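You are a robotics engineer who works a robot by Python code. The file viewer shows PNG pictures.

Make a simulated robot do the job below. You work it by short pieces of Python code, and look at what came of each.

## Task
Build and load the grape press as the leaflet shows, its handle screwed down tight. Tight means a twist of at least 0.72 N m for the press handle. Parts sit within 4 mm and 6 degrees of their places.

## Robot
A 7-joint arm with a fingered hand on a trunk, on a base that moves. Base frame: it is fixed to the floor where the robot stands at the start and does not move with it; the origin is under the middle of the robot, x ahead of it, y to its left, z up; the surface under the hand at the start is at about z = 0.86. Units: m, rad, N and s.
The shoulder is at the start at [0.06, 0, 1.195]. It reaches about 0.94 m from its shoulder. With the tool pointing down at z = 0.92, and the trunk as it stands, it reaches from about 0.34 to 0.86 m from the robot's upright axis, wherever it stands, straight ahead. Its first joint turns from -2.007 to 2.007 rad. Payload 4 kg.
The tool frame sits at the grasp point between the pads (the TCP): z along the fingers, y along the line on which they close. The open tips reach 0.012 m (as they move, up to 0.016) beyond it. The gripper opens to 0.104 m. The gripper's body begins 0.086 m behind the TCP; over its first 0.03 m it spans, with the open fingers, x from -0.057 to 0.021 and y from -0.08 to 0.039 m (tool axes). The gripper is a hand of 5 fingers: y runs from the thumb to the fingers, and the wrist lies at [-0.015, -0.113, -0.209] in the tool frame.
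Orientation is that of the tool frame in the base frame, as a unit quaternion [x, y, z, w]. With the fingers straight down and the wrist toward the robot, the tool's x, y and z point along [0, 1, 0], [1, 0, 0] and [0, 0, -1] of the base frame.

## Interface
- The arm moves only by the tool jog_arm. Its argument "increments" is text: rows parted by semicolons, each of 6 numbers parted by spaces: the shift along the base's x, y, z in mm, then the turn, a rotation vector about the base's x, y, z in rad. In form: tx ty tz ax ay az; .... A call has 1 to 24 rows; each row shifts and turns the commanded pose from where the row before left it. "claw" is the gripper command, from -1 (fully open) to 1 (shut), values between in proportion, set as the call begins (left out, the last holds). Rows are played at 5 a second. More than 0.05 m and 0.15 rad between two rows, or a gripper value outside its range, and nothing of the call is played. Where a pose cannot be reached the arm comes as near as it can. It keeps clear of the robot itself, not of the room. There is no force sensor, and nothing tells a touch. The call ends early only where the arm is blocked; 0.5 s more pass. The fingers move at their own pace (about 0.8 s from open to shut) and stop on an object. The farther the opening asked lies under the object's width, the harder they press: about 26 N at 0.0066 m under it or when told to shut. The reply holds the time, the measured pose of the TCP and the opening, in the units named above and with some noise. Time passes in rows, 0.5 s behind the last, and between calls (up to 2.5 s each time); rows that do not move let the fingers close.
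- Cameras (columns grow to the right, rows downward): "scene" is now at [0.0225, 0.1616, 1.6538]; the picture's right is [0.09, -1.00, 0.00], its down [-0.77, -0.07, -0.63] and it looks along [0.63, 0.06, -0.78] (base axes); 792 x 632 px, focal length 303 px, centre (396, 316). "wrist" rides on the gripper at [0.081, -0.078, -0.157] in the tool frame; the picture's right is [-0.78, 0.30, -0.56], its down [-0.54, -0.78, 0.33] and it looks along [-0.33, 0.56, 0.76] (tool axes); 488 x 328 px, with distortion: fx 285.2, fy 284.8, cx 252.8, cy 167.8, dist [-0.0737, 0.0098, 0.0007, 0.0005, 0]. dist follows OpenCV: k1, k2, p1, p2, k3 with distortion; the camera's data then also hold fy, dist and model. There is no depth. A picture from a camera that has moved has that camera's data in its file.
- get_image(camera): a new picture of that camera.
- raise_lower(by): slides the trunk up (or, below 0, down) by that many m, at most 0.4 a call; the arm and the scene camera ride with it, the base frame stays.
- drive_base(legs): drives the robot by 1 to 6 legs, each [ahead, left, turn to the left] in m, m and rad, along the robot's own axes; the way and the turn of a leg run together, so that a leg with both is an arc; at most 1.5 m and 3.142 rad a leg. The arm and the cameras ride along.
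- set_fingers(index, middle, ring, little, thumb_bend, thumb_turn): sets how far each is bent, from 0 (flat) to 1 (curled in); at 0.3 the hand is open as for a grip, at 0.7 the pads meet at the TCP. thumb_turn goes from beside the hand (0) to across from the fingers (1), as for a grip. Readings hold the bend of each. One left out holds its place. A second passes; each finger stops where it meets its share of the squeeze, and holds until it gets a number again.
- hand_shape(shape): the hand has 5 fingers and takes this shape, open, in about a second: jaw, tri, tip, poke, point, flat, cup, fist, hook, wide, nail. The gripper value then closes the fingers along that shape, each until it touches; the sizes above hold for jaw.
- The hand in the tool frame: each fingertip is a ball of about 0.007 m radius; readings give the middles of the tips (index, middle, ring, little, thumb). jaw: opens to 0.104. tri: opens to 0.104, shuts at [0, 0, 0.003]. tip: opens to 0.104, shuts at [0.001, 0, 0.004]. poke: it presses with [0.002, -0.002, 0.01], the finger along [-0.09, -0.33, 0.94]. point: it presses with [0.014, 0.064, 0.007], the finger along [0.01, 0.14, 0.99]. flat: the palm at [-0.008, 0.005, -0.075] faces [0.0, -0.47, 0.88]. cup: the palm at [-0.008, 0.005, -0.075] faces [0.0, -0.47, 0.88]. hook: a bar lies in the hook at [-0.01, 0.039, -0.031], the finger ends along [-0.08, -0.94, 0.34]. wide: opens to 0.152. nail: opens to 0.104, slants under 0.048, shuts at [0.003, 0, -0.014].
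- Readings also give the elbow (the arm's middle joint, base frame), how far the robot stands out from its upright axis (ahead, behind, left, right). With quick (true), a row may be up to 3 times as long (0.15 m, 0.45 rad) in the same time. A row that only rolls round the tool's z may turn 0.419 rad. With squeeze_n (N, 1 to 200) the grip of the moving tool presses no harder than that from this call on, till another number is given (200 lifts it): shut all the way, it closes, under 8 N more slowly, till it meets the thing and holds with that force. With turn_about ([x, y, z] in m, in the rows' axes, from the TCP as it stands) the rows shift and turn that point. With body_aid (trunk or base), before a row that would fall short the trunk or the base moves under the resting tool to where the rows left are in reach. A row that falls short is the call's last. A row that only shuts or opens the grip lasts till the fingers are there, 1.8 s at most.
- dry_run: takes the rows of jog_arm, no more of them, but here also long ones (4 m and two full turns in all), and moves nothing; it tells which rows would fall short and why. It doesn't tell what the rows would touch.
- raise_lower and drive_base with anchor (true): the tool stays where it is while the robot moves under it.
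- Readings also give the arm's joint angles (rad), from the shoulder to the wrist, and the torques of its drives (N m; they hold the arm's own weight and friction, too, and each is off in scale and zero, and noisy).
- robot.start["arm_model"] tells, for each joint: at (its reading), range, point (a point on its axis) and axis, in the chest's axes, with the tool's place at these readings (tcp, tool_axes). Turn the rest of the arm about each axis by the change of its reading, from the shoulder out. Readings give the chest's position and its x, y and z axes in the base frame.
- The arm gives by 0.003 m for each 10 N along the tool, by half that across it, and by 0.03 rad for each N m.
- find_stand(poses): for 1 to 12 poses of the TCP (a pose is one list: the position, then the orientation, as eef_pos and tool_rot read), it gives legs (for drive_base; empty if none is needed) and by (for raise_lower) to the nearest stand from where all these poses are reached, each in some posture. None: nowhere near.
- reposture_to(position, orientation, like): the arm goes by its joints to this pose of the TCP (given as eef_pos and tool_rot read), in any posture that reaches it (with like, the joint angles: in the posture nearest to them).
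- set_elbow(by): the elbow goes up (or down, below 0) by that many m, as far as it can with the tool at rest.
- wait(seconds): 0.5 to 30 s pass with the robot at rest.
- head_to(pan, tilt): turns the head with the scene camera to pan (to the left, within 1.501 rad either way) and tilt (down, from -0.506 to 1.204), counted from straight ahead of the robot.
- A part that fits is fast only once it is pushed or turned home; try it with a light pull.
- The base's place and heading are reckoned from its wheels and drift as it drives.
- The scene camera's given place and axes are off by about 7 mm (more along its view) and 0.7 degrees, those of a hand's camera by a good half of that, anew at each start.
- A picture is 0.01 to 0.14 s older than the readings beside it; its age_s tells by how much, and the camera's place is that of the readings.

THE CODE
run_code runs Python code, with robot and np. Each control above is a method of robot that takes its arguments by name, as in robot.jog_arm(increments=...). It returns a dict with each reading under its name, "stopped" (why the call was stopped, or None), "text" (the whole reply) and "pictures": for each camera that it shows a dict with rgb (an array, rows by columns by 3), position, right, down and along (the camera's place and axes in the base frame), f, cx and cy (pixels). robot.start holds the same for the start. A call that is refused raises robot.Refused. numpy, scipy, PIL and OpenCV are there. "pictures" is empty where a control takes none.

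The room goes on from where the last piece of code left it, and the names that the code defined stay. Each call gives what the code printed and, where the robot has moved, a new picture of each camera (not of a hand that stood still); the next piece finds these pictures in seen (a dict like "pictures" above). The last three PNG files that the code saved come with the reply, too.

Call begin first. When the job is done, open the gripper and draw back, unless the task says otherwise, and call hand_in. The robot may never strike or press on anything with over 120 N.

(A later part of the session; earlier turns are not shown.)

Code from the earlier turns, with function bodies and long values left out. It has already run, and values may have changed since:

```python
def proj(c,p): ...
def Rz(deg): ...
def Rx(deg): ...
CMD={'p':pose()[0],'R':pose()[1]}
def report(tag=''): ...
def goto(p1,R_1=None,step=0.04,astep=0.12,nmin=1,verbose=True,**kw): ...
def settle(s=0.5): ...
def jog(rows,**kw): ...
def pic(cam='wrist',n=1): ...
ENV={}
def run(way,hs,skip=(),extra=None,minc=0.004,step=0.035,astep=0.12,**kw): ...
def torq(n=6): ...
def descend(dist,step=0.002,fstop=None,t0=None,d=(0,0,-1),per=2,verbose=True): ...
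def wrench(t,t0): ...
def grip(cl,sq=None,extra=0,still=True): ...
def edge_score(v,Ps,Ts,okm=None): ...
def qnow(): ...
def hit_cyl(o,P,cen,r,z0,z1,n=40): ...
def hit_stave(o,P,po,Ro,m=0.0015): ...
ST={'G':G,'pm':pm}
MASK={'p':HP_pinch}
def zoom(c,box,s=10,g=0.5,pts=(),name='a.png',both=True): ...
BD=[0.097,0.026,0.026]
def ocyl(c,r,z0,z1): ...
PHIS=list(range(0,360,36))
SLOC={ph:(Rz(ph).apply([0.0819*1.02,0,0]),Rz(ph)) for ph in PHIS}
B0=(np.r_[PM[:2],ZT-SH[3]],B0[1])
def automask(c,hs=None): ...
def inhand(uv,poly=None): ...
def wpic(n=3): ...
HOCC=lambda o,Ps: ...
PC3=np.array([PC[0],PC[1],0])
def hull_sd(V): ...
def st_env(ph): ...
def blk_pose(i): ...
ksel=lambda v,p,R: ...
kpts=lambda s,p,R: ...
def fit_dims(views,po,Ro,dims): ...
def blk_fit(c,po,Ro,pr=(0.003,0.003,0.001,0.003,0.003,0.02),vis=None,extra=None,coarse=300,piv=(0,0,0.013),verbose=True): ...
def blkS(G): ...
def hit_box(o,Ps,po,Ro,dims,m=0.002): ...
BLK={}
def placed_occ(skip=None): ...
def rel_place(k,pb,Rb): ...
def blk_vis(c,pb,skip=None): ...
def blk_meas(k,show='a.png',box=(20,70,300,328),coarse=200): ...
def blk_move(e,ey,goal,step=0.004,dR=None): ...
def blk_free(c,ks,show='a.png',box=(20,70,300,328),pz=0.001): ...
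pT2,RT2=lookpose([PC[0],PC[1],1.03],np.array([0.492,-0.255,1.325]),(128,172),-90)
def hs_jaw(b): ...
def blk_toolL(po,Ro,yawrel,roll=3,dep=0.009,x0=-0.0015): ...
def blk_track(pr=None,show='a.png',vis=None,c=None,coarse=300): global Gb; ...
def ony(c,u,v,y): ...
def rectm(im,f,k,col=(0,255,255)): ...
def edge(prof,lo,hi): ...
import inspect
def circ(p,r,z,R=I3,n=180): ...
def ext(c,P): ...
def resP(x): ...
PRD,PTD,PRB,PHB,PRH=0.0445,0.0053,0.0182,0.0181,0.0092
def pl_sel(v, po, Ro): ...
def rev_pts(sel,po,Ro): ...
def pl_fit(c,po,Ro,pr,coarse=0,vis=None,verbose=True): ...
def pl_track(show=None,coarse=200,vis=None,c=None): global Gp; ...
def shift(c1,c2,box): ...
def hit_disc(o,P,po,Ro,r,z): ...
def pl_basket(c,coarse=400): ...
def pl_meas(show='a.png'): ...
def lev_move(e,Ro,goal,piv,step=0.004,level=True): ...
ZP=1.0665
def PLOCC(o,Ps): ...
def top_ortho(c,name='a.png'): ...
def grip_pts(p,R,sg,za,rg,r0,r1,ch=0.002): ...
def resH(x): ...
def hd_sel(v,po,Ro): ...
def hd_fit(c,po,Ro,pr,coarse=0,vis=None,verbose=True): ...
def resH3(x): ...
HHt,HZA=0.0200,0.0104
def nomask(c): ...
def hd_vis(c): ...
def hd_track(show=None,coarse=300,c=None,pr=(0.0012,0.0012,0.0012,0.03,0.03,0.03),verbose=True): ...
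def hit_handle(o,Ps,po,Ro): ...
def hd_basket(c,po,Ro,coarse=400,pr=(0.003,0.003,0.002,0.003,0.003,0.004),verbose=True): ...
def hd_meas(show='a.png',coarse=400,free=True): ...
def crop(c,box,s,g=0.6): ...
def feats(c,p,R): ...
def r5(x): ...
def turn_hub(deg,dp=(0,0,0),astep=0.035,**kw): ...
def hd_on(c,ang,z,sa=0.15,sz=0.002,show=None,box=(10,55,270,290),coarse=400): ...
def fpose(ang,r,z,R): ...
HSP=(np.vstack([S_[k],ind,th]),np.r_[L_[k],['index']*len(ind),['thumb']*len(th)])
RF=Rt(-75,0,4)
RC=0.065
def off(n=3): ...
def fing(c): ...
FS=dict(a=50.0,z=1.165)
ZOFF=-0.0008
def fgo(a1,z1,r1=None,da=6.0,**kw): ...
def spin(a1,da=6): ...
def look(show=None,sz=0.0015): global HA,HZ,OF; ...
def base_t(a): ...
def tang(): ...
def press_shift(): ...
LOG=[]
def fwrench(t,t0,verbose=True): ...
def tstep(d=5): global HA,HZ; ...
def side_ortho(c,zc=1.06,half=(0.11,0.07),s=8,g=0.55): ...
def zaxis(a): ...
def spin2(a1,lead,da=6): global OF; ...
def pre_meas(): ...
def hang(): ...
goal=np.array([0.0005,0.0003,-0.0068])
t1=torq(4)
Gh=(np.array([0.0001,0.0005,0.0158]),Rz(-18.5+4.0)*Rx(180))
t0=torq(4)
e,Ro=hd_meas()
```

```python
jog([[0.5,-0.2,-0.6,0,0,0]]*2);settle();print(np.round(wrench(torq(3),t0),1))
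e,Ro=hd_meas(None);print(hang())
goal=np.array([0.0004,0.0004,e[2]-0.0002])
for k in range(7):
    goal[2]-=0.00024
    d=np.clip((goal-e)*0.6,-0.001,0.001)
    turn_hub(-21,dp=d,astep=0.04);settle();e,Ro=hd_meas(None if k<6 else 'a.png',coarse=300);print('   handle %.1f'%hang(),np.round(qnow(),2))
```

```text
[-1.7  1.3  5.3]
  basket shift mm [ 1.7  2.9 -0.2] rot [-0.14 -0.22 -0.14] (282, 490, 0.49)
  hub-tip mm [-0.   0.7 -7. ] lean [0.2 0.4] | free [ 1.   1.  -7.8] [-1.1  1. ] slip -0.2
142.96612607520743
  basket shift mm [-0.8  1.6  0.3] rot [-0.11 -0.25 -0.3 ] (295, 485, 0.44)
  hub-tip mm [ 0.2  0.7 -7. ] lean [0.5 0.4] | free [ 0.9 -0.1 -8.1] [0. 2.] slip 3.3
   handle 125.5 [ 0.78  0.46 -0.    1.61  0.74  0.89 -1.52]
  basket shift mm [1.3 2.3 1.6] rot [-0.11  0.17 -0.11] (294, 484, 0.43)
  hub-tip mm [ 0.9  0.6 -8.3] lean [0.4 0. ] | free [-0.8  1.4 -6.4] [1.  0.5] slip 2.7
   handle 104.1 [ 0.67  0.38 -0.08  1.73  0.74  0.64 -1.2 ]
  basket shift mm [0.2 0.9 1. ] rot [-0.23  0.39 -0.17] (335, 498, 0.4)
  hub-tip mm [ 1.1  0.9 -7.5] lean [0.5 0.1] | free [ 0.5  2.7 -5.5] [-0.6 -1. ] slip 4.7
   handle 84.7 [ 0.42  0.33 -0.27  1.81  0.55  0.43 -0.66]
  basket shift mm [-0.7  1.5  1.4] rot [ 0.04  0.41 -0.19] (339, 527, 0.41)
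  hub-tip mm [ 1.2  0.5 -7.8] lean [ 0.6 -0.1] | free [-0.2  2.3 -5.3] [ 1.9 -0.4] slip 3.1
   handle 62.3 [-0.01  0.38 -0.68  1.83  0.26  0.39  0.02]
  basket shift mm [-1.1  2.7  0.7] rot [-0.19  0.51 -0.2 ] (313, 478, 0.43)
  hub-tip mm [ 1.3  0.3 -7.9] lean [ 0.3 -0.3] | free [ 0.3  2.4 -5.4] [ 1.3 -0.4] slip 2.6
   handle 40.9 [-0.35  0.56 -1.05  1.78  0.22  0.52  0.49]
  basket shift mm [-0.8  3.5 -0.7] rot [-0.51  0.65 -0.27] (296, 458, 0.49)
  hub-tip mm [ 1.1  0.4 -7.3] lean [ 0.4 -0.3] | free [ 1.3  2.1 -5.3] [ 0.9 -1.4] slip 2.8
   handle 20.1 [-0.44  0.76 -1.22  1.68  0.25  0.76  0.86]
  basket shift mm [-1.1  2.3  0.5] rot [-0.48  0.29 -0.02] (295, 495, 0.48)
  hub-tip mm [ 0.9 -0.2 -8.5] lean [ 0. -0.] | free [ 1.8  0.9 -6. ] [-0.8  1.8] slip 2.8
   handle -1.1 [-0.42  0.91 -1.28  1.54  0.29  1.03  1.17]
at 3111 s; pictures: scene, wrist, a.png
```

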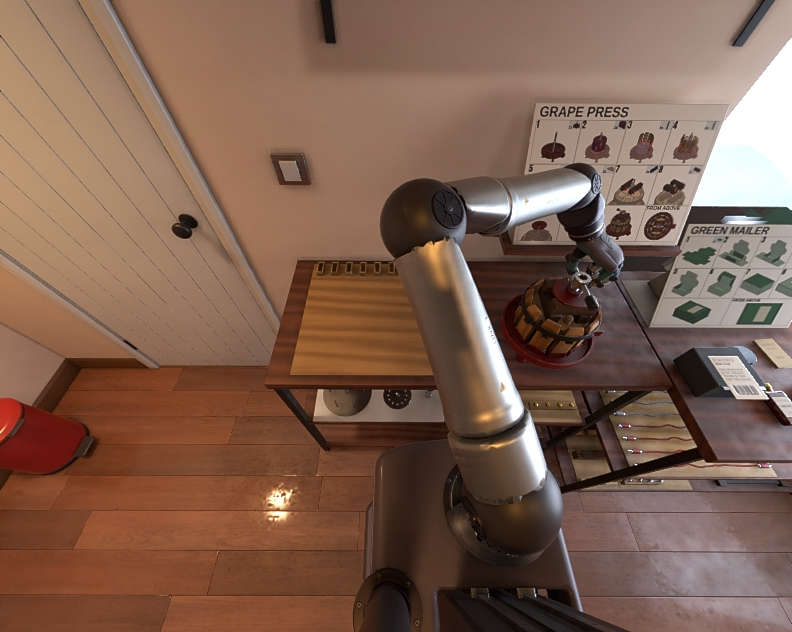

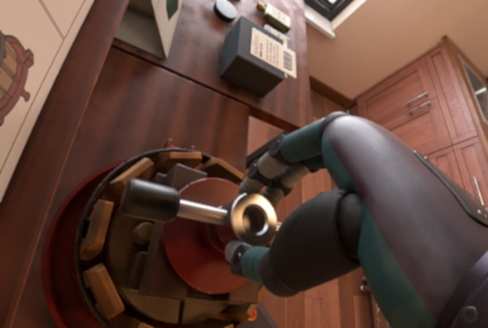

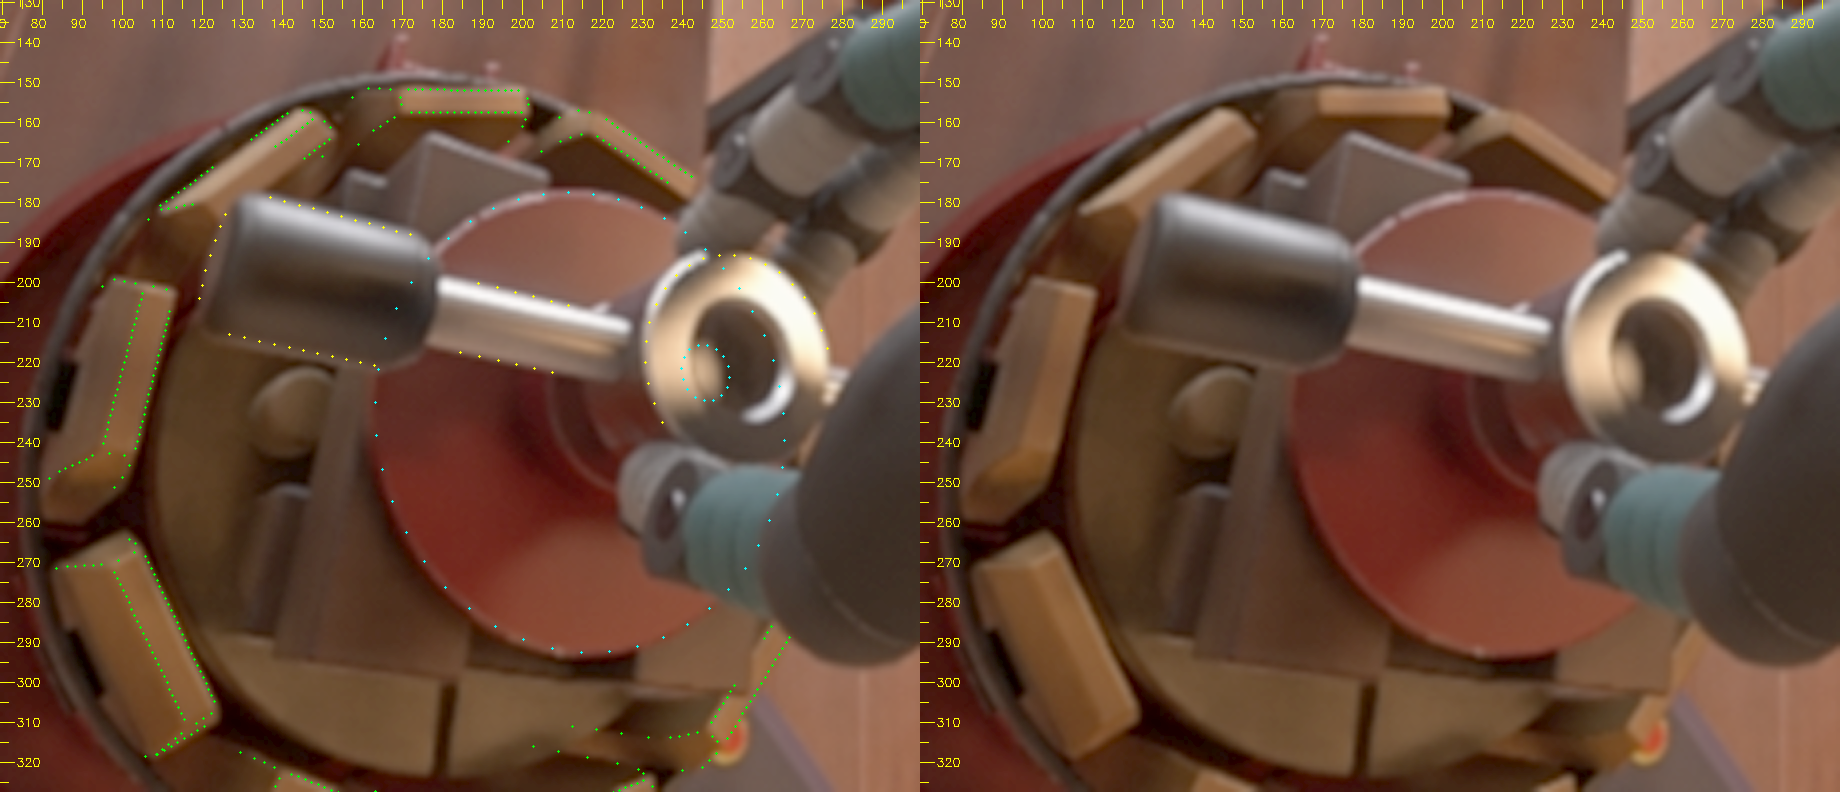

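```python
t1=torq(4);FF=[]
for i in range(9):
    jog([[0,0,1,0,0,0]]);F=wrench(torq(2),t1);print(i+1,np.round(F,1));FF.append(F[2])
    if F[2]<-9.5: break
e,Ro=hd_meas(None);print(hang())
```

```text
1 [-0.4 -1.2 -1.7]
2 [-0.8  0.2 -3.7]
3 [-0.3  1.  -7.5]
4 [-1.3 -0.3 -9.9]
  basket shift mm [0.  2.9 0.5] rot [-0.47  0.6  -0.15] (302, 496, 0.47)
  hub-tip mm [ 1.1  0.2 -6.7] lean [ 0.3 -0.4] | free [ 1.8  1.4 -5.8] [ 0.3 -2.2] slip 2.7
-1.280069088779005
at 3118 s; pictures: scene, wrist
```

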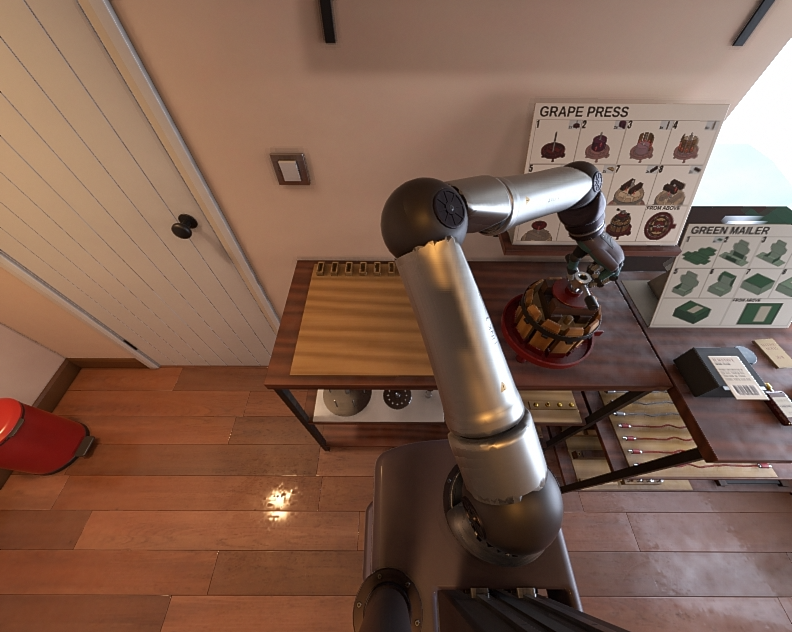

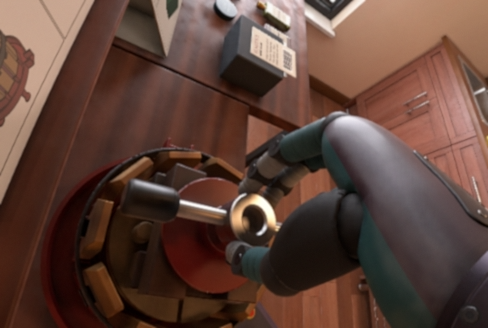

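```python
tp_=torq(3)
jog([[0,0,-1,0,0,0]]*2);settle()
grip(0.2);grip(-0.15);tf=torq(3);print('pull was',np.round(wrench(tp_,tf),1),'press was',np.round(wrench(t1,tf),1))
goto(CMD['p']+[0,0,0.02],step=0.003,verbose=False)
goto(CMD['p']+[0,0,0.04],step=0.008)
robot.hand_shape(shape='point');r=settle(1.5);print(r['bend'],np.round(np.array(r['fingertips'])*1000,1).tolist())
OF=off();p,R=fpose(50,RC,1.165+ZOFF,RF)
run([(p-OF,R)],HSP,step=0.012,astep=0.06);settle();OF=off();FS.update(a=50.0,z=1.165,r=RC)
c=wpic(4);HA,HZ=hd_on(c,-1,1.1026,sa=0.05,sz=0.001);print(fing(c),np.round(qnow(),2))
fgo(50,zaxis(0)-0.001);settle();OF=off()
spin2(-180,-15,da=5);c=wpic(4);HA,HZ=hd_on(c,FS['a']-13,zaxis(FS['a']-15)-HZA,sa=0.1,sz=0.0015,show='a.png',box=(40,20,300,260));print(fing(c),HZ+HZA,zaxis(HA),OF,np.round(qnow(),2))
```

```text
grip w 0.0414 [0.54, 0.54, 0.95, 0.96, 0.55, 1.0] [[8.9, 27.6, 3.7], [-7.6, 27.8, 4.2], [-24.8, -7.9, -56.1], [-35.9, -8.6, -61.9], [-0.4, -29.3, 3.6]]
grip w 0.0586 [0.47, 0.47, 0.95, 0.96, 0.48, 1.0] [[9.1, 35.4, 4.0], [-8.0, 37.1, 4.0], [-24.8, -7.9, -56.1], [-35.9, -8.6, -61.9], [0.8, -37.9, 2.5]]
pull was [-3.6  0.5 -8.7] press was [-2.2  1.1  1.2]
 cmd [ 0.492  -0.2694  1.166 ] err mm [ 1.3 -6.4 13.8] deg [-0.3 -0.2  0.1] w 0.0586 q [-0.42  0.83 -1.34  1.44  0.23  1.17  1.13]
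[0.29, 1.0, 1.0, 0.99, 0.99, 0.87] [[13.6, 61.8, 0.2], [-9.8, -6.8, -58.6], [-25.4, -10.0, -62.7], [-36.9, -8.8, -65.8], [18.3, 32.1, -27.0]]
clearance: {'hdisc': (19, 'index', 0)} ik err 0.0000 margin 0.86 minq6 0.84 q [-0.76  0.57 -1.27  1.75  0.11  0.84  0.89]
 cmd [ 0.5024 -0.1627  1.1553] err mm [ 1.2 -5.6 14. ] deg [ 0.1 -0.2 -0. ] w 0.0 q [-0.76  0.58 -1.32  1.73  0.15  0.87  0.84]
  basket shift mm [-2.   2.8 -1.8] rot [-0.04  0.2  -0.  ] (207, 228, 0.47)
  handle angle 1.3  gap to boss 17.9 mm  off-axis [ 0.8 -0.4] 51
(np.float64(51.2719224291728), np.float64(0.06723327381005502), np.float64(1.164611651927103)) [-0.76  0.58 -1.32  1.72  0.15  0.87  0.84]
  basket shift mm [ 0.   1.9 -2.5] rot [-0.01  0.35 -0.15] (390, 457, 0.4)
  handle angle -193.6  gap to boss 16.2 mm  off-axis [0.4 1.3] 103
(np.float64(178.7056424630263), np.float64(0.06421467710043324), np.float64(1.1100395027841319)) 1.1111790291311587 1.1104049489139918 [ 0.0008 -0.0068  0.0145] [-0.8   0.45 -1.45  2.08  0.12  0.56  0.69]
at 3156 s; pictures: scene, wrist, a.png
```

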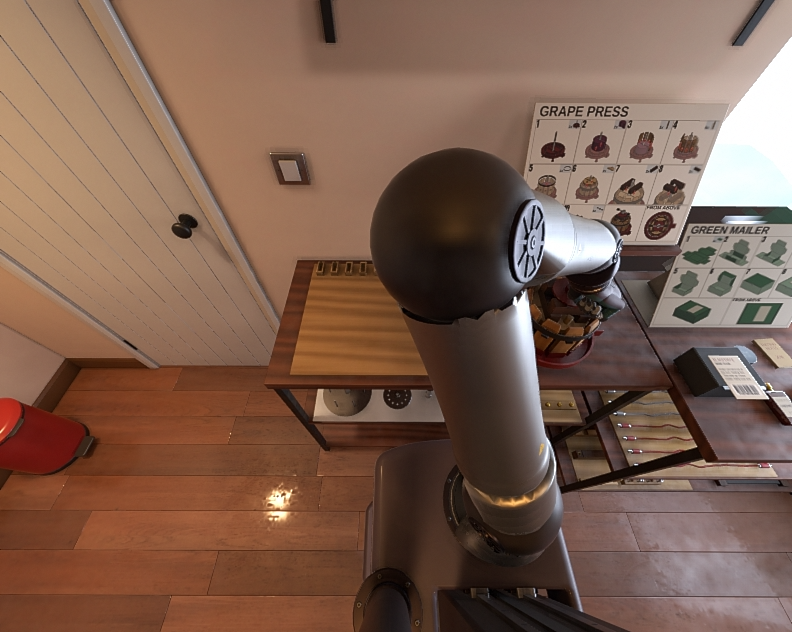

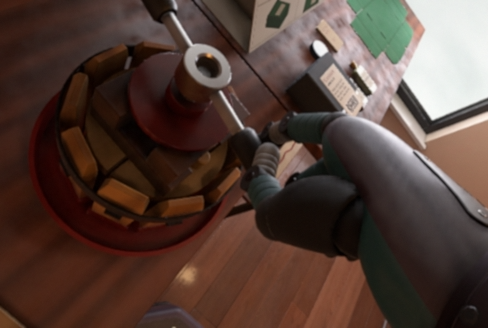

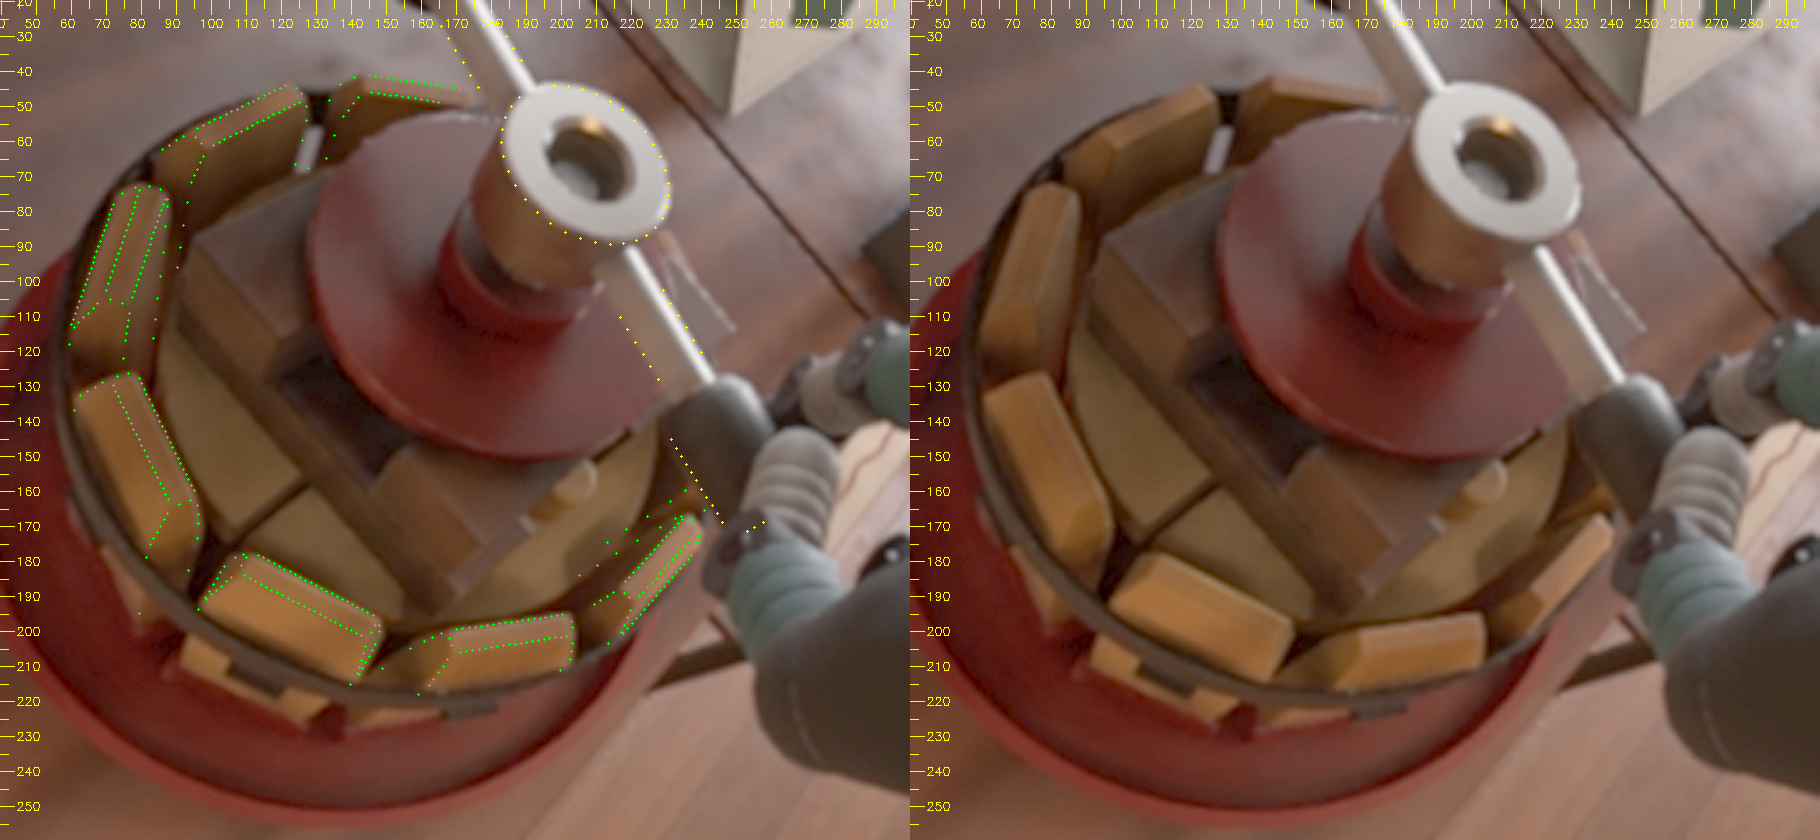

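```python
spin2(-780,-15);BASE={}
for k in range(1,25):
    a=-780-15*k;fgo(a,zaxis(a-15)-0.001,da=2.5);BASE[a%360]=(torq(3),qnow())
    if k%4==0: OF=0.5*OF+0.5*off(2)
def base_t(a):
    a0=np.floor(a/15)*15;s=(a-a0)/15;return BASE[int(a0)%360][0]*(1-s)+BASE[int(a0+15)%360][0]*s
for k in range(30):
    a=FS['a']-15 if FS['a']>-1275 else FS['a']-7.5
    fgo(a,zaxis(a-15)-0.001,da=2.5);F=fwrench(torq(3),base_t(a),False)[0];u=np.radians(a-6);M=RC*(np.cos(u)*F[1]-np.sin(u)*F[0])
    print(a,a%360,'M %.2f'%M,np.round(F,1))
    if M>0.15: break
    if k%4==3: OF=0.5*OF+0.5*off(2)
c=wpic(4);HA,HZ=hd_on(c,FS['a']-13,zaxis(FS['a']-15)-HZA,sa=0.1,sz=0.0015,show='a.png',box=(60,20,320,260));print(HA%360,fing(c),HZ+HZA,np.round(qnow(),2))
```

```text
-1155 285 M 0.04 [ 0.8 -1.3 -0.9]
-1170 270 M 0.02 [ 0.3 -1.1 -1. ]
-1185 255 M -0.02 [-0.3  0.2  0.9]
-1200 240 M 0.08 [ 1.2 -0.4 -0.1]
-1215 225 M 0.00 [ 0.3  0.2 -1.5]
-1230 210 M 0.07 [ 0.4 -0.9  1.1]
-1245 195 M -0.04 [-0.3  0.6 -0.4]
-1260 180 M 0.06 [ 0.7 -1.  -2. ]
-1275 165 M 0.04 [ 0.2 -0.7 -0. ]
-1282.5 157.5 M 0.10 [ 0.9 -2.2 -0.9]
-1290.0 150.0 M 0.20 [ 0.3 -4.1 -1.4]
  basket shift mm [-2.5  1.3 -0.8] rot [-0.03  0.31 -0.11] (332, 402, 0.42)
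  handle angle -1303.9  gap to boss 3.4 mm  off-axis [0.8 0.1] 107
136.08893411800432 (np.float64(149.50044880834153), np.float64(0.06407191762252078), np.float64(1.0979642133161576)) 1.0983979989074262 [-0.91  0.57 -1.5   2.1   0.27  0.58  0.66]
at 3305 s; pictures: scene, wrist, a.png
```

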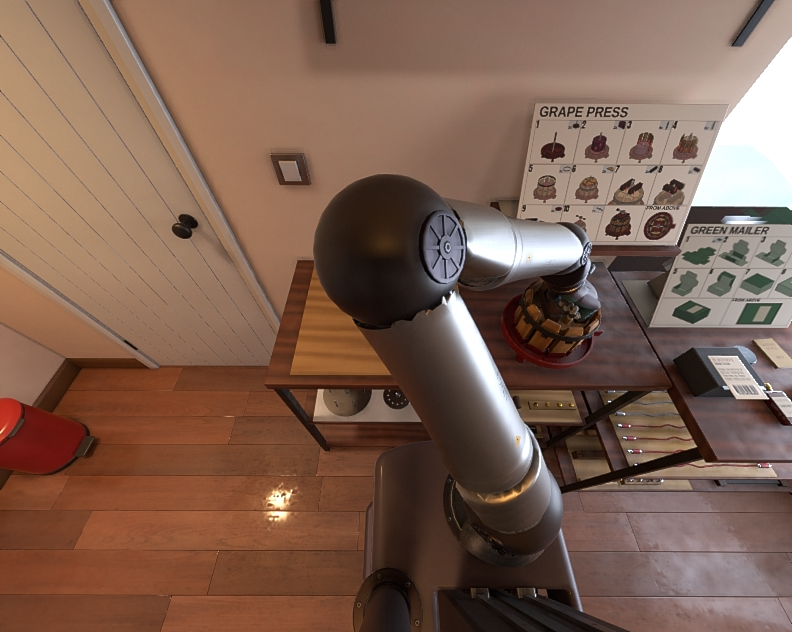

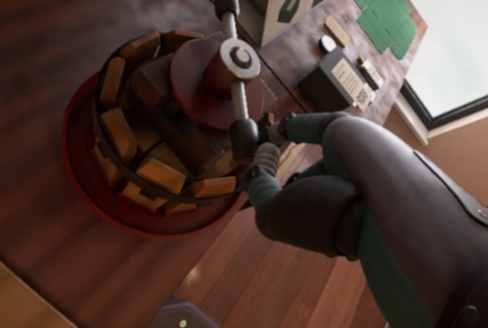

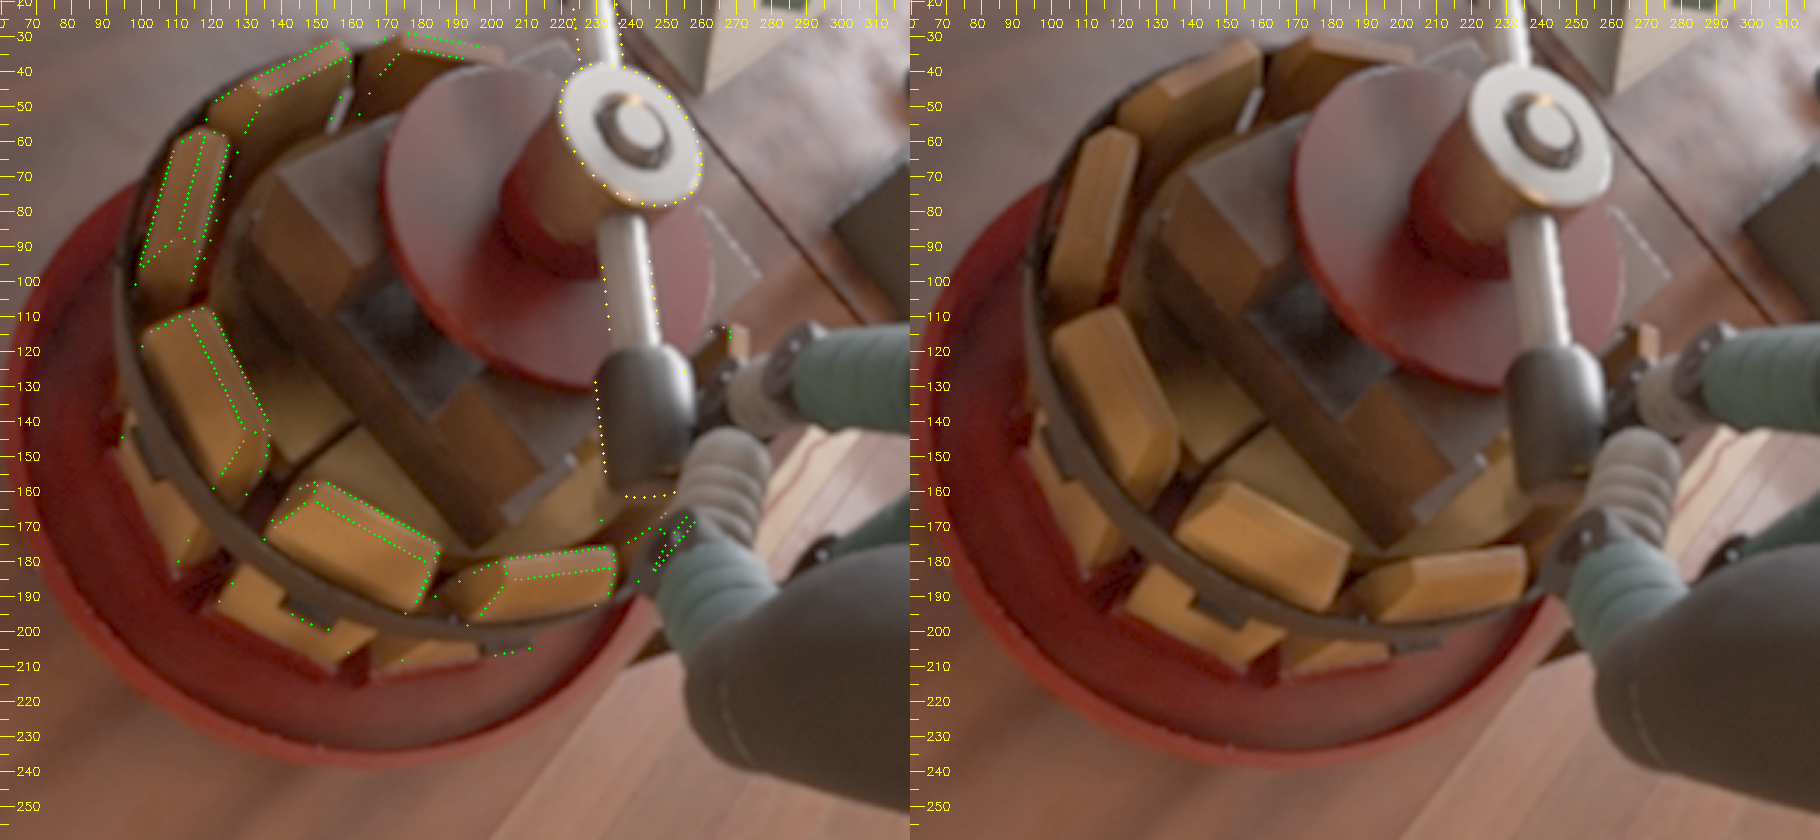

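```python
sc0=pic('scene',6);LOG2=LOG;LOG=[]
for k in range(8):
    M=tstep(5)
    if M>0.95: break
zoom(ST['c'],(90,20,350,260),3.5,0.55,[],name='a.png')
```

```text
cmd -1295 finger 144.3 r 65.7 z -0.3 handle 131.7 | F [-0.6 -4.4 -1.7] M 0.24 tip [ 0.7 -1.2  0.4] basket [-1.8  1.  -1.1] yaw -0.1 scene [-0.03 -0.  ] [-0.01 -0.02]
     dT [-2.2  -0.15  1.03 -0.4   0.36  0.04 -0.06] fit [-1.78 -0.39  1.19 -0.76  0.39  0.15 -0.1 ]
cmd -1300 finger 139.7 r 66.4 z 0.4 handle 128.3 | F [-1.4 -4.6 -1. ] M 0.28 tip [ 1.2 -1.6 -0.1] basket [-1.   1.4 -1. ] yaw -0.1 scene [-0.08 -0.  ] [-0.01 -0.01]
     dT [-2.32 -0.25  1.52 -0.76  0.47  0.05 -0.08] fit [-2.08 -0.43  1.57 -0.93  0.51  0.1  -0.12]
cmd -1305 finger 135.8 r 66.8 z 0.3 handle 124.1 | F [-1.6 -5.7 -0.7] M 0.33 tip [ 0.6 -1.2 -0.2] basket [-1.2  0.8 -0.5] yaw -0.1 scene [-0.06 -0.05] [ 0.06 -0.07]
     dT [-2.8  -0.22  2.04 -0.87  0.6   0.16 -0.1 ] fit [-2.57 -0.52  2.04 -0.98  0.65  0.19 -0.16]
cmd -1310 finger 131.6 r 65.6 z -0.3 handle 120.3 | F [-4.5 -4.1  0.7] M 0.40 tip [ 1.4 -0.5 -0.2] basket [-0.7  2.3 -0.8] yaw -0.0 scene [-0.12 -0.17] [ 0.06 -0.13]
     dT [-2.88 -0.17  2.29 -1.8   0.75 -0.45 -0.1 ] fit [-2.62 -0.49  2.28 -1.92  0.82 -0.4  -0.16]
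cmd -1315 finger 127.6 r 65.3 z 0.3 handle 116.2 | F [-4.2 -5.2  0.1] M 0.41 tip [ 1.   0.1 -0.9] basket [-2.4  2.4 -0.2] yaw -0.1 scene [-0.14 -0.18] [ 0.08 -0.19]
     dT [-3.37 -0.34  2.46 -1.8   0.78 -0.41 -0.13] fit [-3.   -0.59  2.44 -2.05  0.89 -0.32 -0.18]
cmd -1320 finger 123.5 r 64.6 z -1.8 handle 111.5 | F [-5.8 -5.9 -1.1] M 0.51 tip [0.8 0.3 0.3] basket [-1.3  2.1  0. ] yaw -0.2 scene [-0.28 -0.2 ] [ 0.05 -0.18]
     dT [-4.07 -0.61  2.6  -2.95  0.97 -0.87 -0.11] fit [-3.64 -0.78  2.6  -3.29  1.08 -0.77 -0.19]
STOPPED: None err [-0.0043 -0.0098  0.0169] [ 0.0021  0.0036 -0.0214]
Traceback (most recent call last):
  File "code449", line 3, in <module>
    M=tstep(5)
  File "code432", line 4, in tstep
    fgo(FS['a']-d,FS['z'],da=1.25);t=torq(5);F,J,dd=fwrench(t,base_t(FS['a']),False);ti=np.array(LAST['r']['fingertips'][0])
    ~~~^^^^^^^^^^^^^^^^^^^^^^^^^^^
  File "code426", line 11, in fgo
    r=jog(rows,**kw);FS.update(a=a1,z=z1,r=r1);return r
  File "code20", line 17, in jog
    print('STOPPED:',r['stopped'],'err',e,er); resync(); raise RuntimeError('move fell short')
                                                         ^^^^^^^^^^^^^^^^^^^^^^^^^^^^^^^^^^^^^
RuntimeError: move fell short
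at 3329 s; pictures: scene, wrist
```

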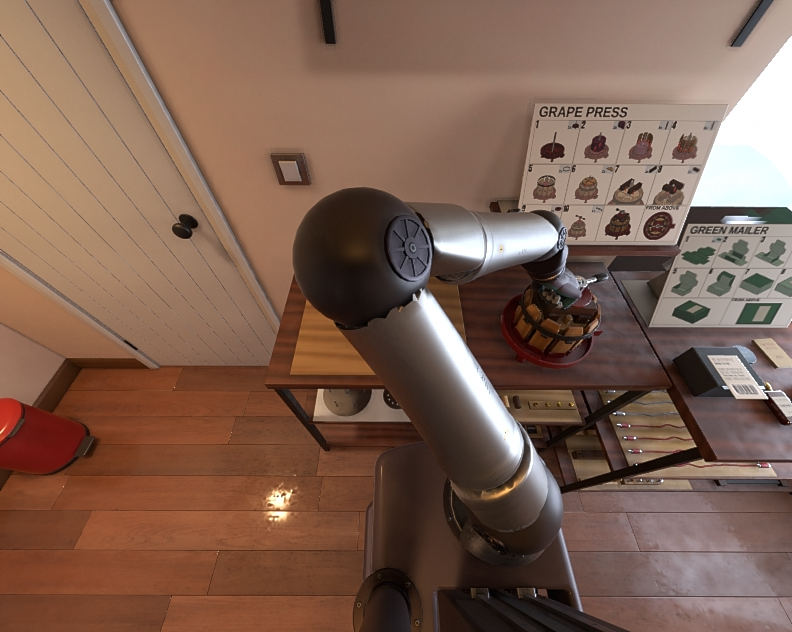

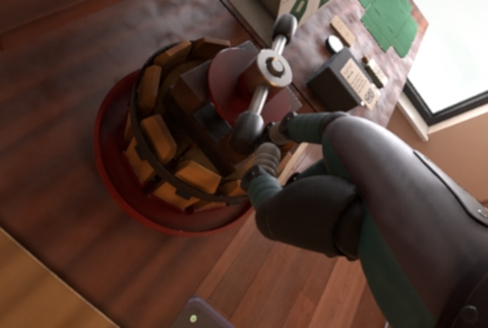

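```python
FS['a']=-1325.0
p,R=fpose(FS['a'],RC,FS['z']+ZOFF,RF);CMD['p']=p.copy();CMD['R']=R;OF=np.zeros(3);report()
HA=HA-4
for k in range(6):
    M=tstep(4)
    if M>0.95 or HA%360<92.5: break
zoom(ST['c'],(90,20,350,260),3.5,0.55,[],name='a.png')
```

```text
 cmd [ 0.4348 -0.1603  1.1008] err mm [-4.8 -2.8  1.4] deg [ 0.1  0.2 -1.2] w 0.0959 q [-0.93  0.64 -1.46  2.04  0.3   0.66  0.74]
cmd -1329 finger 116.4 r 65.7 z -1.5 handle 104.8 | F [-8.5 -7.8 -2. ] M 0.70 tip [ 0.5 -1.1  0.2] basket [-2.6  2.1  0.1] yaw -0.2 scene [-0.41 -0.21] [ 0.04 -0.28]
     dT [-5.88 -0.54  3.24 -4.4   1.3  -1.49 -0.15] fit [-4.99 -1.13  3.32 -5.02  1.49 -1.29 -0.25]
cmd -1333 finger 113.1 r 65.8 z -1.7 handle 100.8 | F [-11.4  -6.2  -0.6] M 0.84 tip [ 0.5 -1.1  0.2] basket [-1.1  1.9  0.1] yaw -0.2 scene [-0.36 -0.28] [ 0.13 -0.37]
     dT [-5.74 -0.79  3.61 -5.45  1.44 -2.08 -0.18] fit [-5.03 -1.1   3.53 -5.96  1.67 -1.91 -0.26]
cmd -1337 finger 110.1 r 65.7 z -1.2 handle 97.3 | F [-13.1  -5.7  -1.4] M 0.93 tip [ 0.6 -1.1 -0.2] basket [-1.9  1.6  0.2] yaw -0.3 scene [-0.36 -0.36] [ 0.15 -0.39]
     dT [-6.18 -0.64  3.28 -6.44  1.52 -2.68 -0.2 ] fit [-5.21 -1.23  3.34 -7.1   1.76 -2.46 -0.25]
cmd -1341 finger 107.9 r 65.3 z -1.5 handle 94.4 | F [-15.3  -4.4  -0.2] M 1.04 tip [ 0.5 -0.9  0.3] basket [-1.5  2.5  0.3] yaw -0.0 scene [-0.36 -0.4 ] [ 0.2  -0.44]
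     dT [-6.08 -0.6   3.43 -7.15  1.62 -3.15 -0.16] fit [-5.14 -1.17  3.43 -7.77  1.88 -2.94 -0.25]
at 3344 s; pictures: scene, wrist, a.png
```

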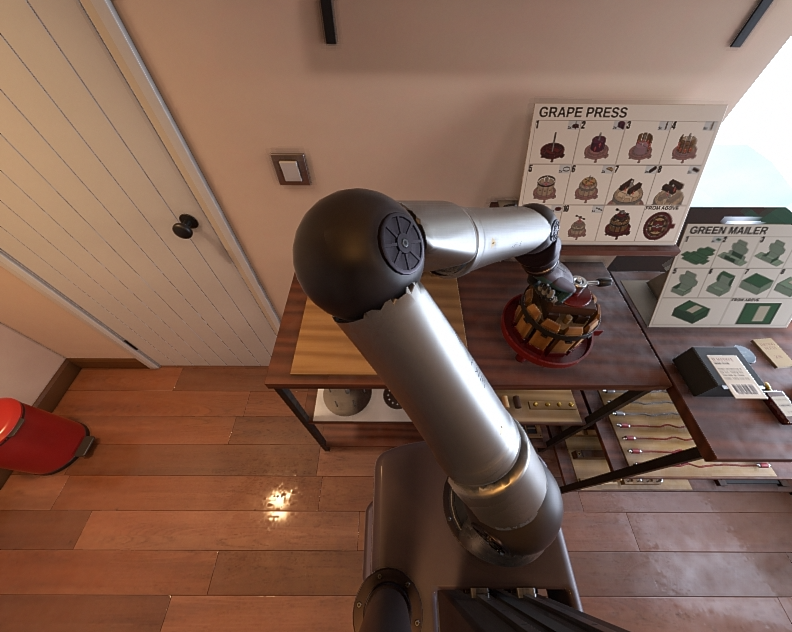

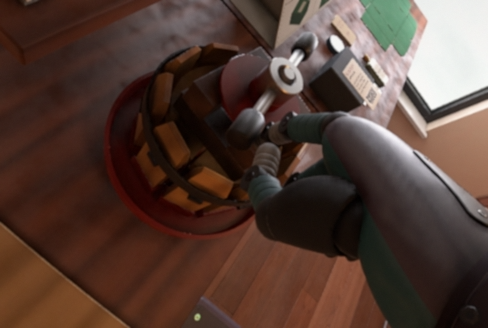

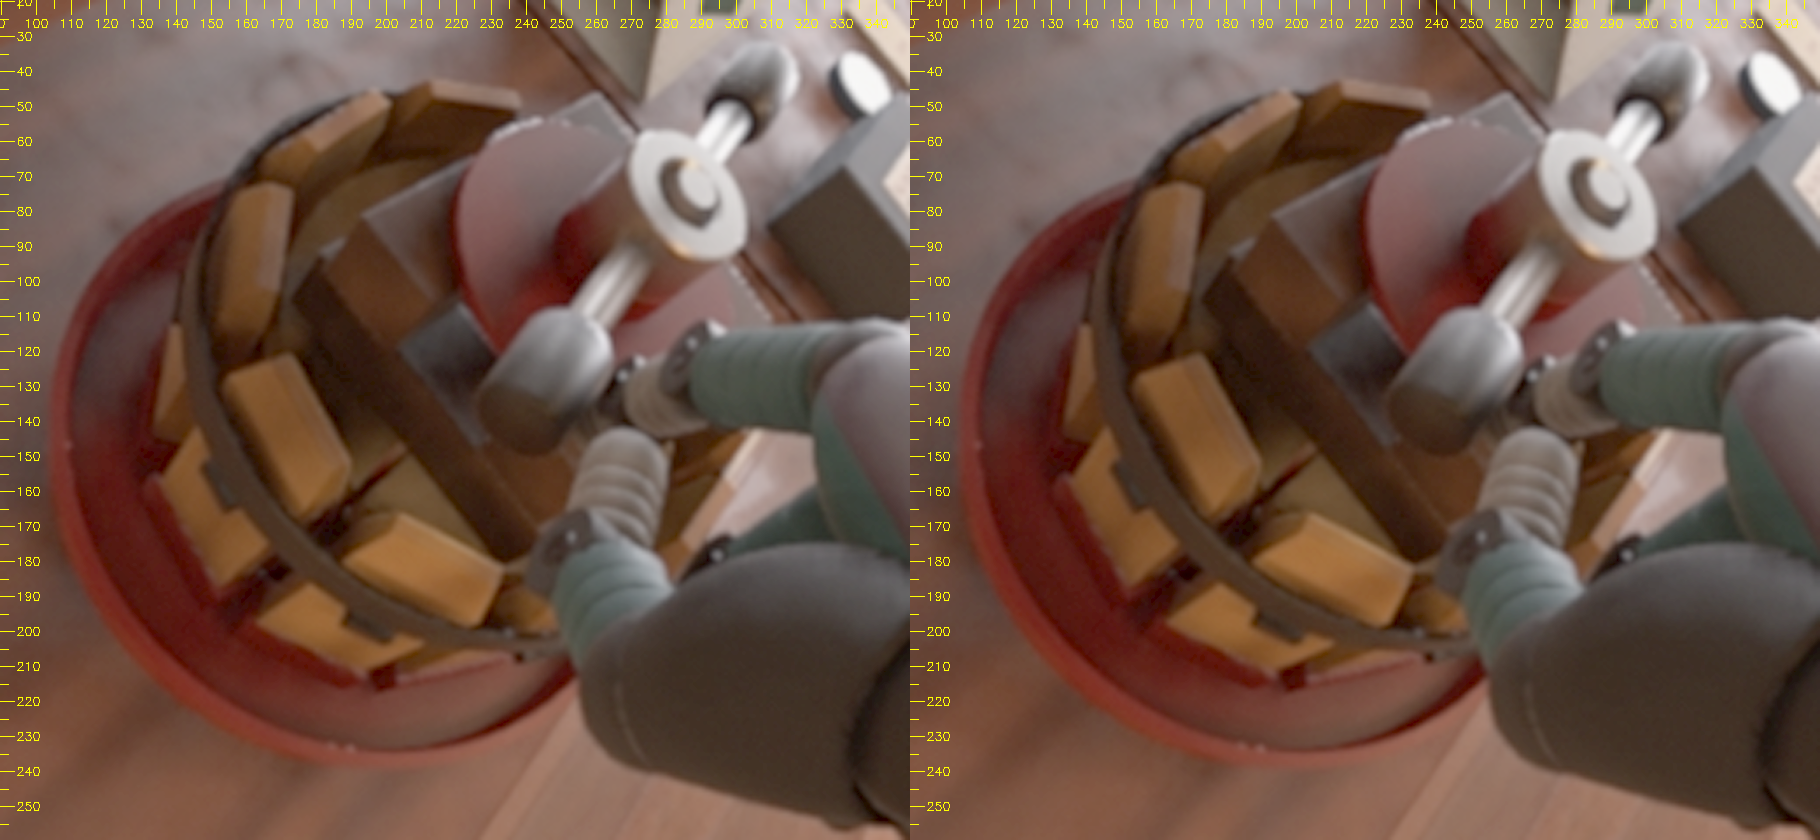

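```python
fgo(FS['a']+16,FS['z'],da=1.6);settle();fgo(FS['a'],FS['z']+0.055);settle()
ENV['hdisc']=ocyl(PC3[:2],0.081,1.085,1.112)
run([(pT2+[0,0.003,0.004],RT2)],HSP,step=0.015,astep=0.06);settle()
c=wpic(6);cT11=c;HA,HZ=hd_on(c,94,1.0878,sa=0.05,sz=0.001);top_ortho(c)
```

```text
clearance: {'hdisc': (17, 'index', 0)} ik err 0.0000 margin 0.69 minq6 0.79 q [-0.32  0.53 -1.26  1.72  0.34  1.    0.6 ]
 cmd [ 0.4113 -0.277   1.1541] err mm [ 1.1 -1.6  2.2] deg [-0.1 -0.1 -0.1] w 0.096 q [-0.34  0.55 -1.29  1.72  0.37  1.    0.58]
  basket shift mm [-2.2  3.2 -0.4] rot [ 0.19  0.44 -0.05] (544, 662, 0.48)
  handle angle 95.2  gap to boss 3.9 mm  off-axis [0.8 0.2] 118
at 3353 s; pictures: scene, wrist, a.png
```

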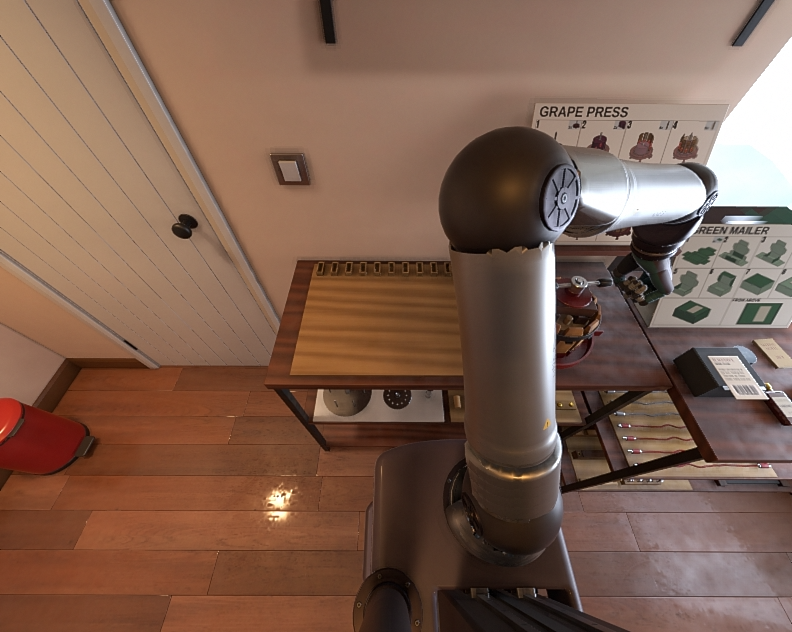

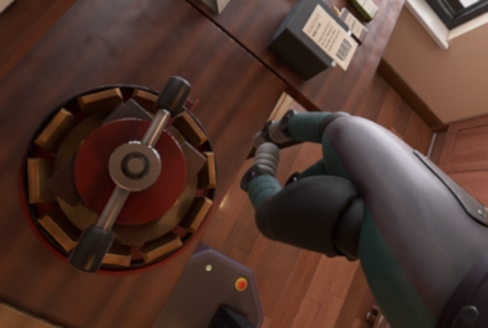

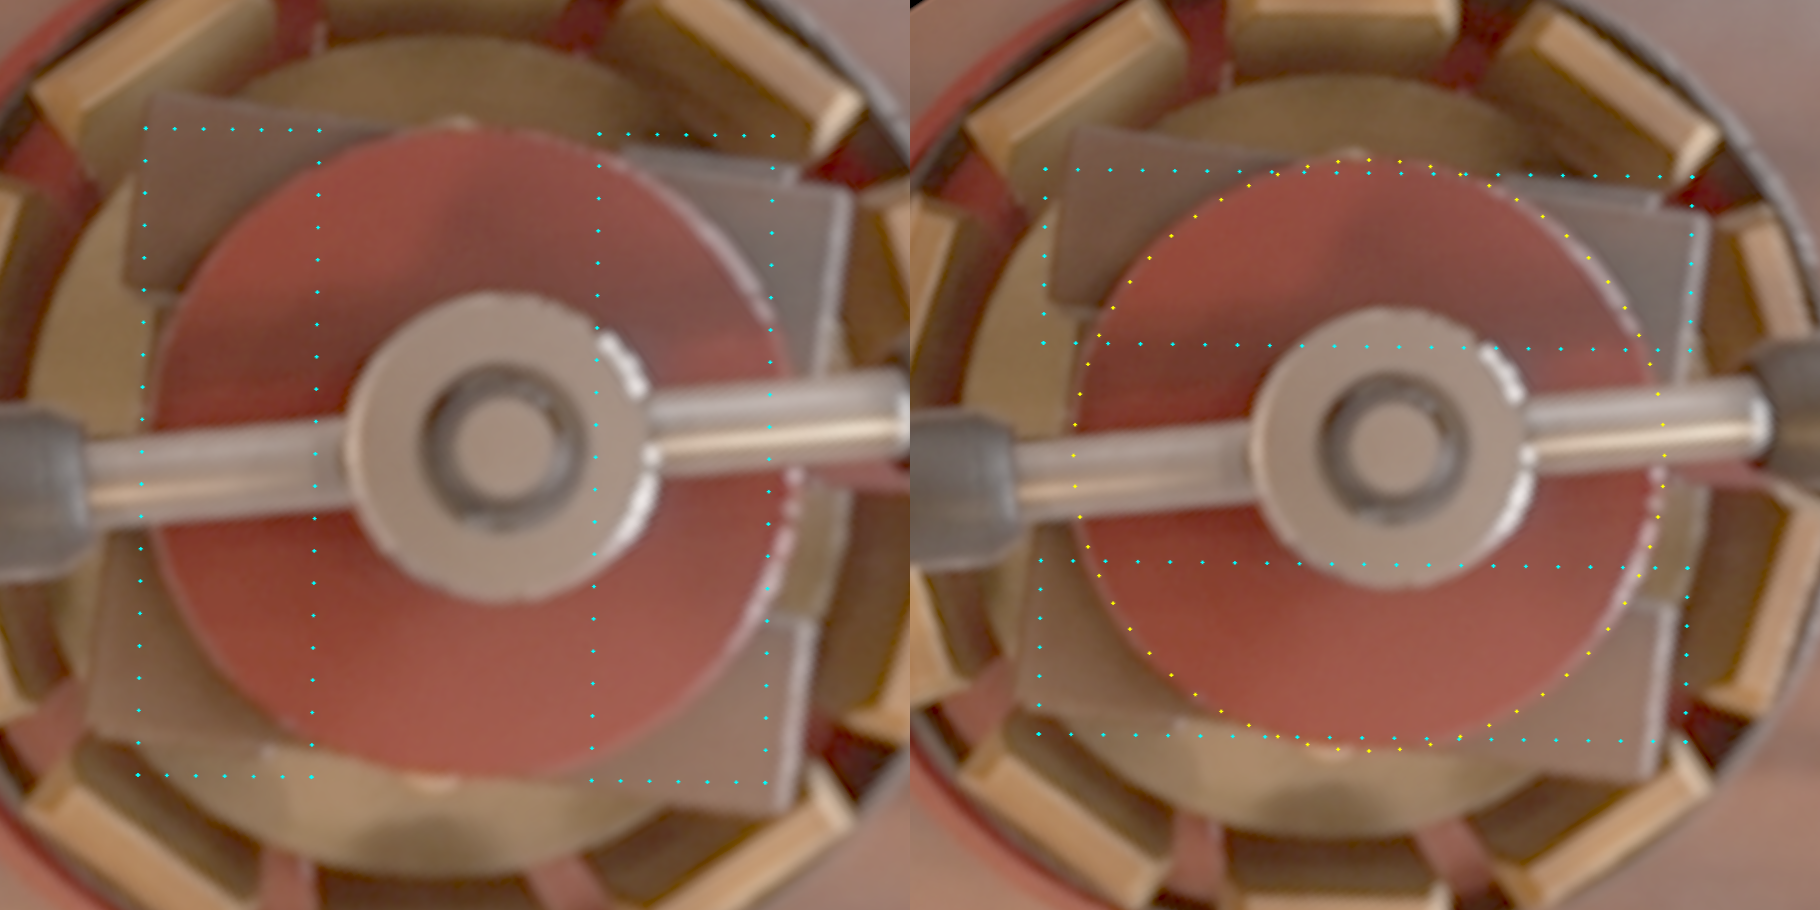

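```python
BLK0=dict(BLK)
def rot_blk(k,deg,base=None):
    p,R=(BLK0 if base is None else base)[k];return B0[0]+Rz(deg).apply(p-B0[0]),Rz(deg)*R
def stack_fit(c,ha=None,hz=1.0878,guess=None,show=None,box=(10,55,270,290),ks='LRFN',rng=7):
    pb=ST['pb'];dp=pb-B0[0];o=c['position'];dyaw=np.degrees((ST['Rb']*B0[1].inv()).as_rotvec()[2])
    def vis(Ps,k,blk):
        ok=~hit_cyl(o,Ps,pb[:2],0.0095,1.0,1.07)&~hit_cyl(o,Ps,pb[:2],PRD+0.0012,ZP+dp[2],ZP+PTD+dp[2],n=150)&~hit_cyl(o,Ps,pb[:2],PRB+0.001,ZP+dp[2],ZP+PHB+dp[2])&~HOCC(o,Ps)
        if ha is not None: ok&=~hit_handle(o,Ps,np.r_[pb[:2],hz+dp[2]],Rz(ha))
        for ph in PHIS: ok&=~hit_stave(o,Ps,pb+B0[1].apply(SLOC[ph][0]),B0[1]*SLOC[ph][1])
        for j,(p,R) in blk.items():
            if j!=k: ok&=~hit_box(o,Ps,p,R,BD,0.0008)
        return ok
    def at(deg): return {k:(rot_blk(k,deg)[0]+dp,rot_blk(k,deg)[1]) for k in 'LRFN'}
    g=0 if guess is None else guess;best_=[]
    for deg in np.arange(g-rng,g+rng+0.1,1.0):
        blk=at(deg);s=0
        for k in 'LRFN':
            P,T=kpts(ksel(c,*blk[k]),*blk[k]);ok=vis(P,k,blk)&~inhand(proj(c,P))
            if ok.sum()>3: s+=edge_score(c,P[ok],T[ok])
        best_.append((s,deg))
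    deg=max(best_)[1];blk=at(deg);out={};PS=[];txt='  stack coarse %.0f:'%deg
    for k in ks:
        try: po,Ro,P=blk_fit(c,*blk[k],(0.0012,0.0012,0.0004,0.002,0.002,0.025),vis=lambda Ps: vis(Ps,k,blk),verbose=False,coarse=300)
        except Exception as ex: txt+=' %s -'%k;continue
        tp,tR=rel_place(k,pb,ST['Rb']);out[k]=(po-dp,Ro);PS.append((P,(0,255,255)))
        txt+='  %s %s %.1fdeg (%d)'%(k,np.round((po-tp)[:2]*1000,1),np.degrees((Ro*tR.inv()).as_rotvec()[2]),len(P))
    print(txt)
    if show: zoom(c,box,3.5,0.5,PS,name=show)
    return out,deg
def with_mask(c): MASK['m']=c.get('mask') if isinstance(c.get('mask'),np.ndarray) else MASK['m'];return c
print(type(cT11.get('mask')));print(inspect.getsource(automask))
```

```text
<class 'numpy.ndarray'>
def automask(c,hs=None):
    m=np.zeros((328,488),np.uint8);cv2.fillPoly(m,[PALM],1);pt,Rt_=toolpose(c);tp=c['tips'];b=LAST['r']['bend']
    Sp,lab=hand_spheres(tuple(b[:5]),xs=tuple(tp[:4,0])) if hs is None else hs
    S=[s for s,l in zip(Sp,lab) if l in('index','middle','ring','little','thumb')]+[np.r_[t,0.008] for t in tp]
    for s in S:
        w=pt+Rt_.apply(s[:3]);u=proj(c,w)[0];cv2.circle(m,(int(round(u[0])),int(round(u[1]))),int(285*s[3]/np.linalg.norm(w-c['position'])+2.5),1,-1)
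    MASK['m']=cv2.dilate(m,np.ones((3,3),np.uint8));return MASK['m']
at 3353 s; pictures: none, as the robot has not moved
```

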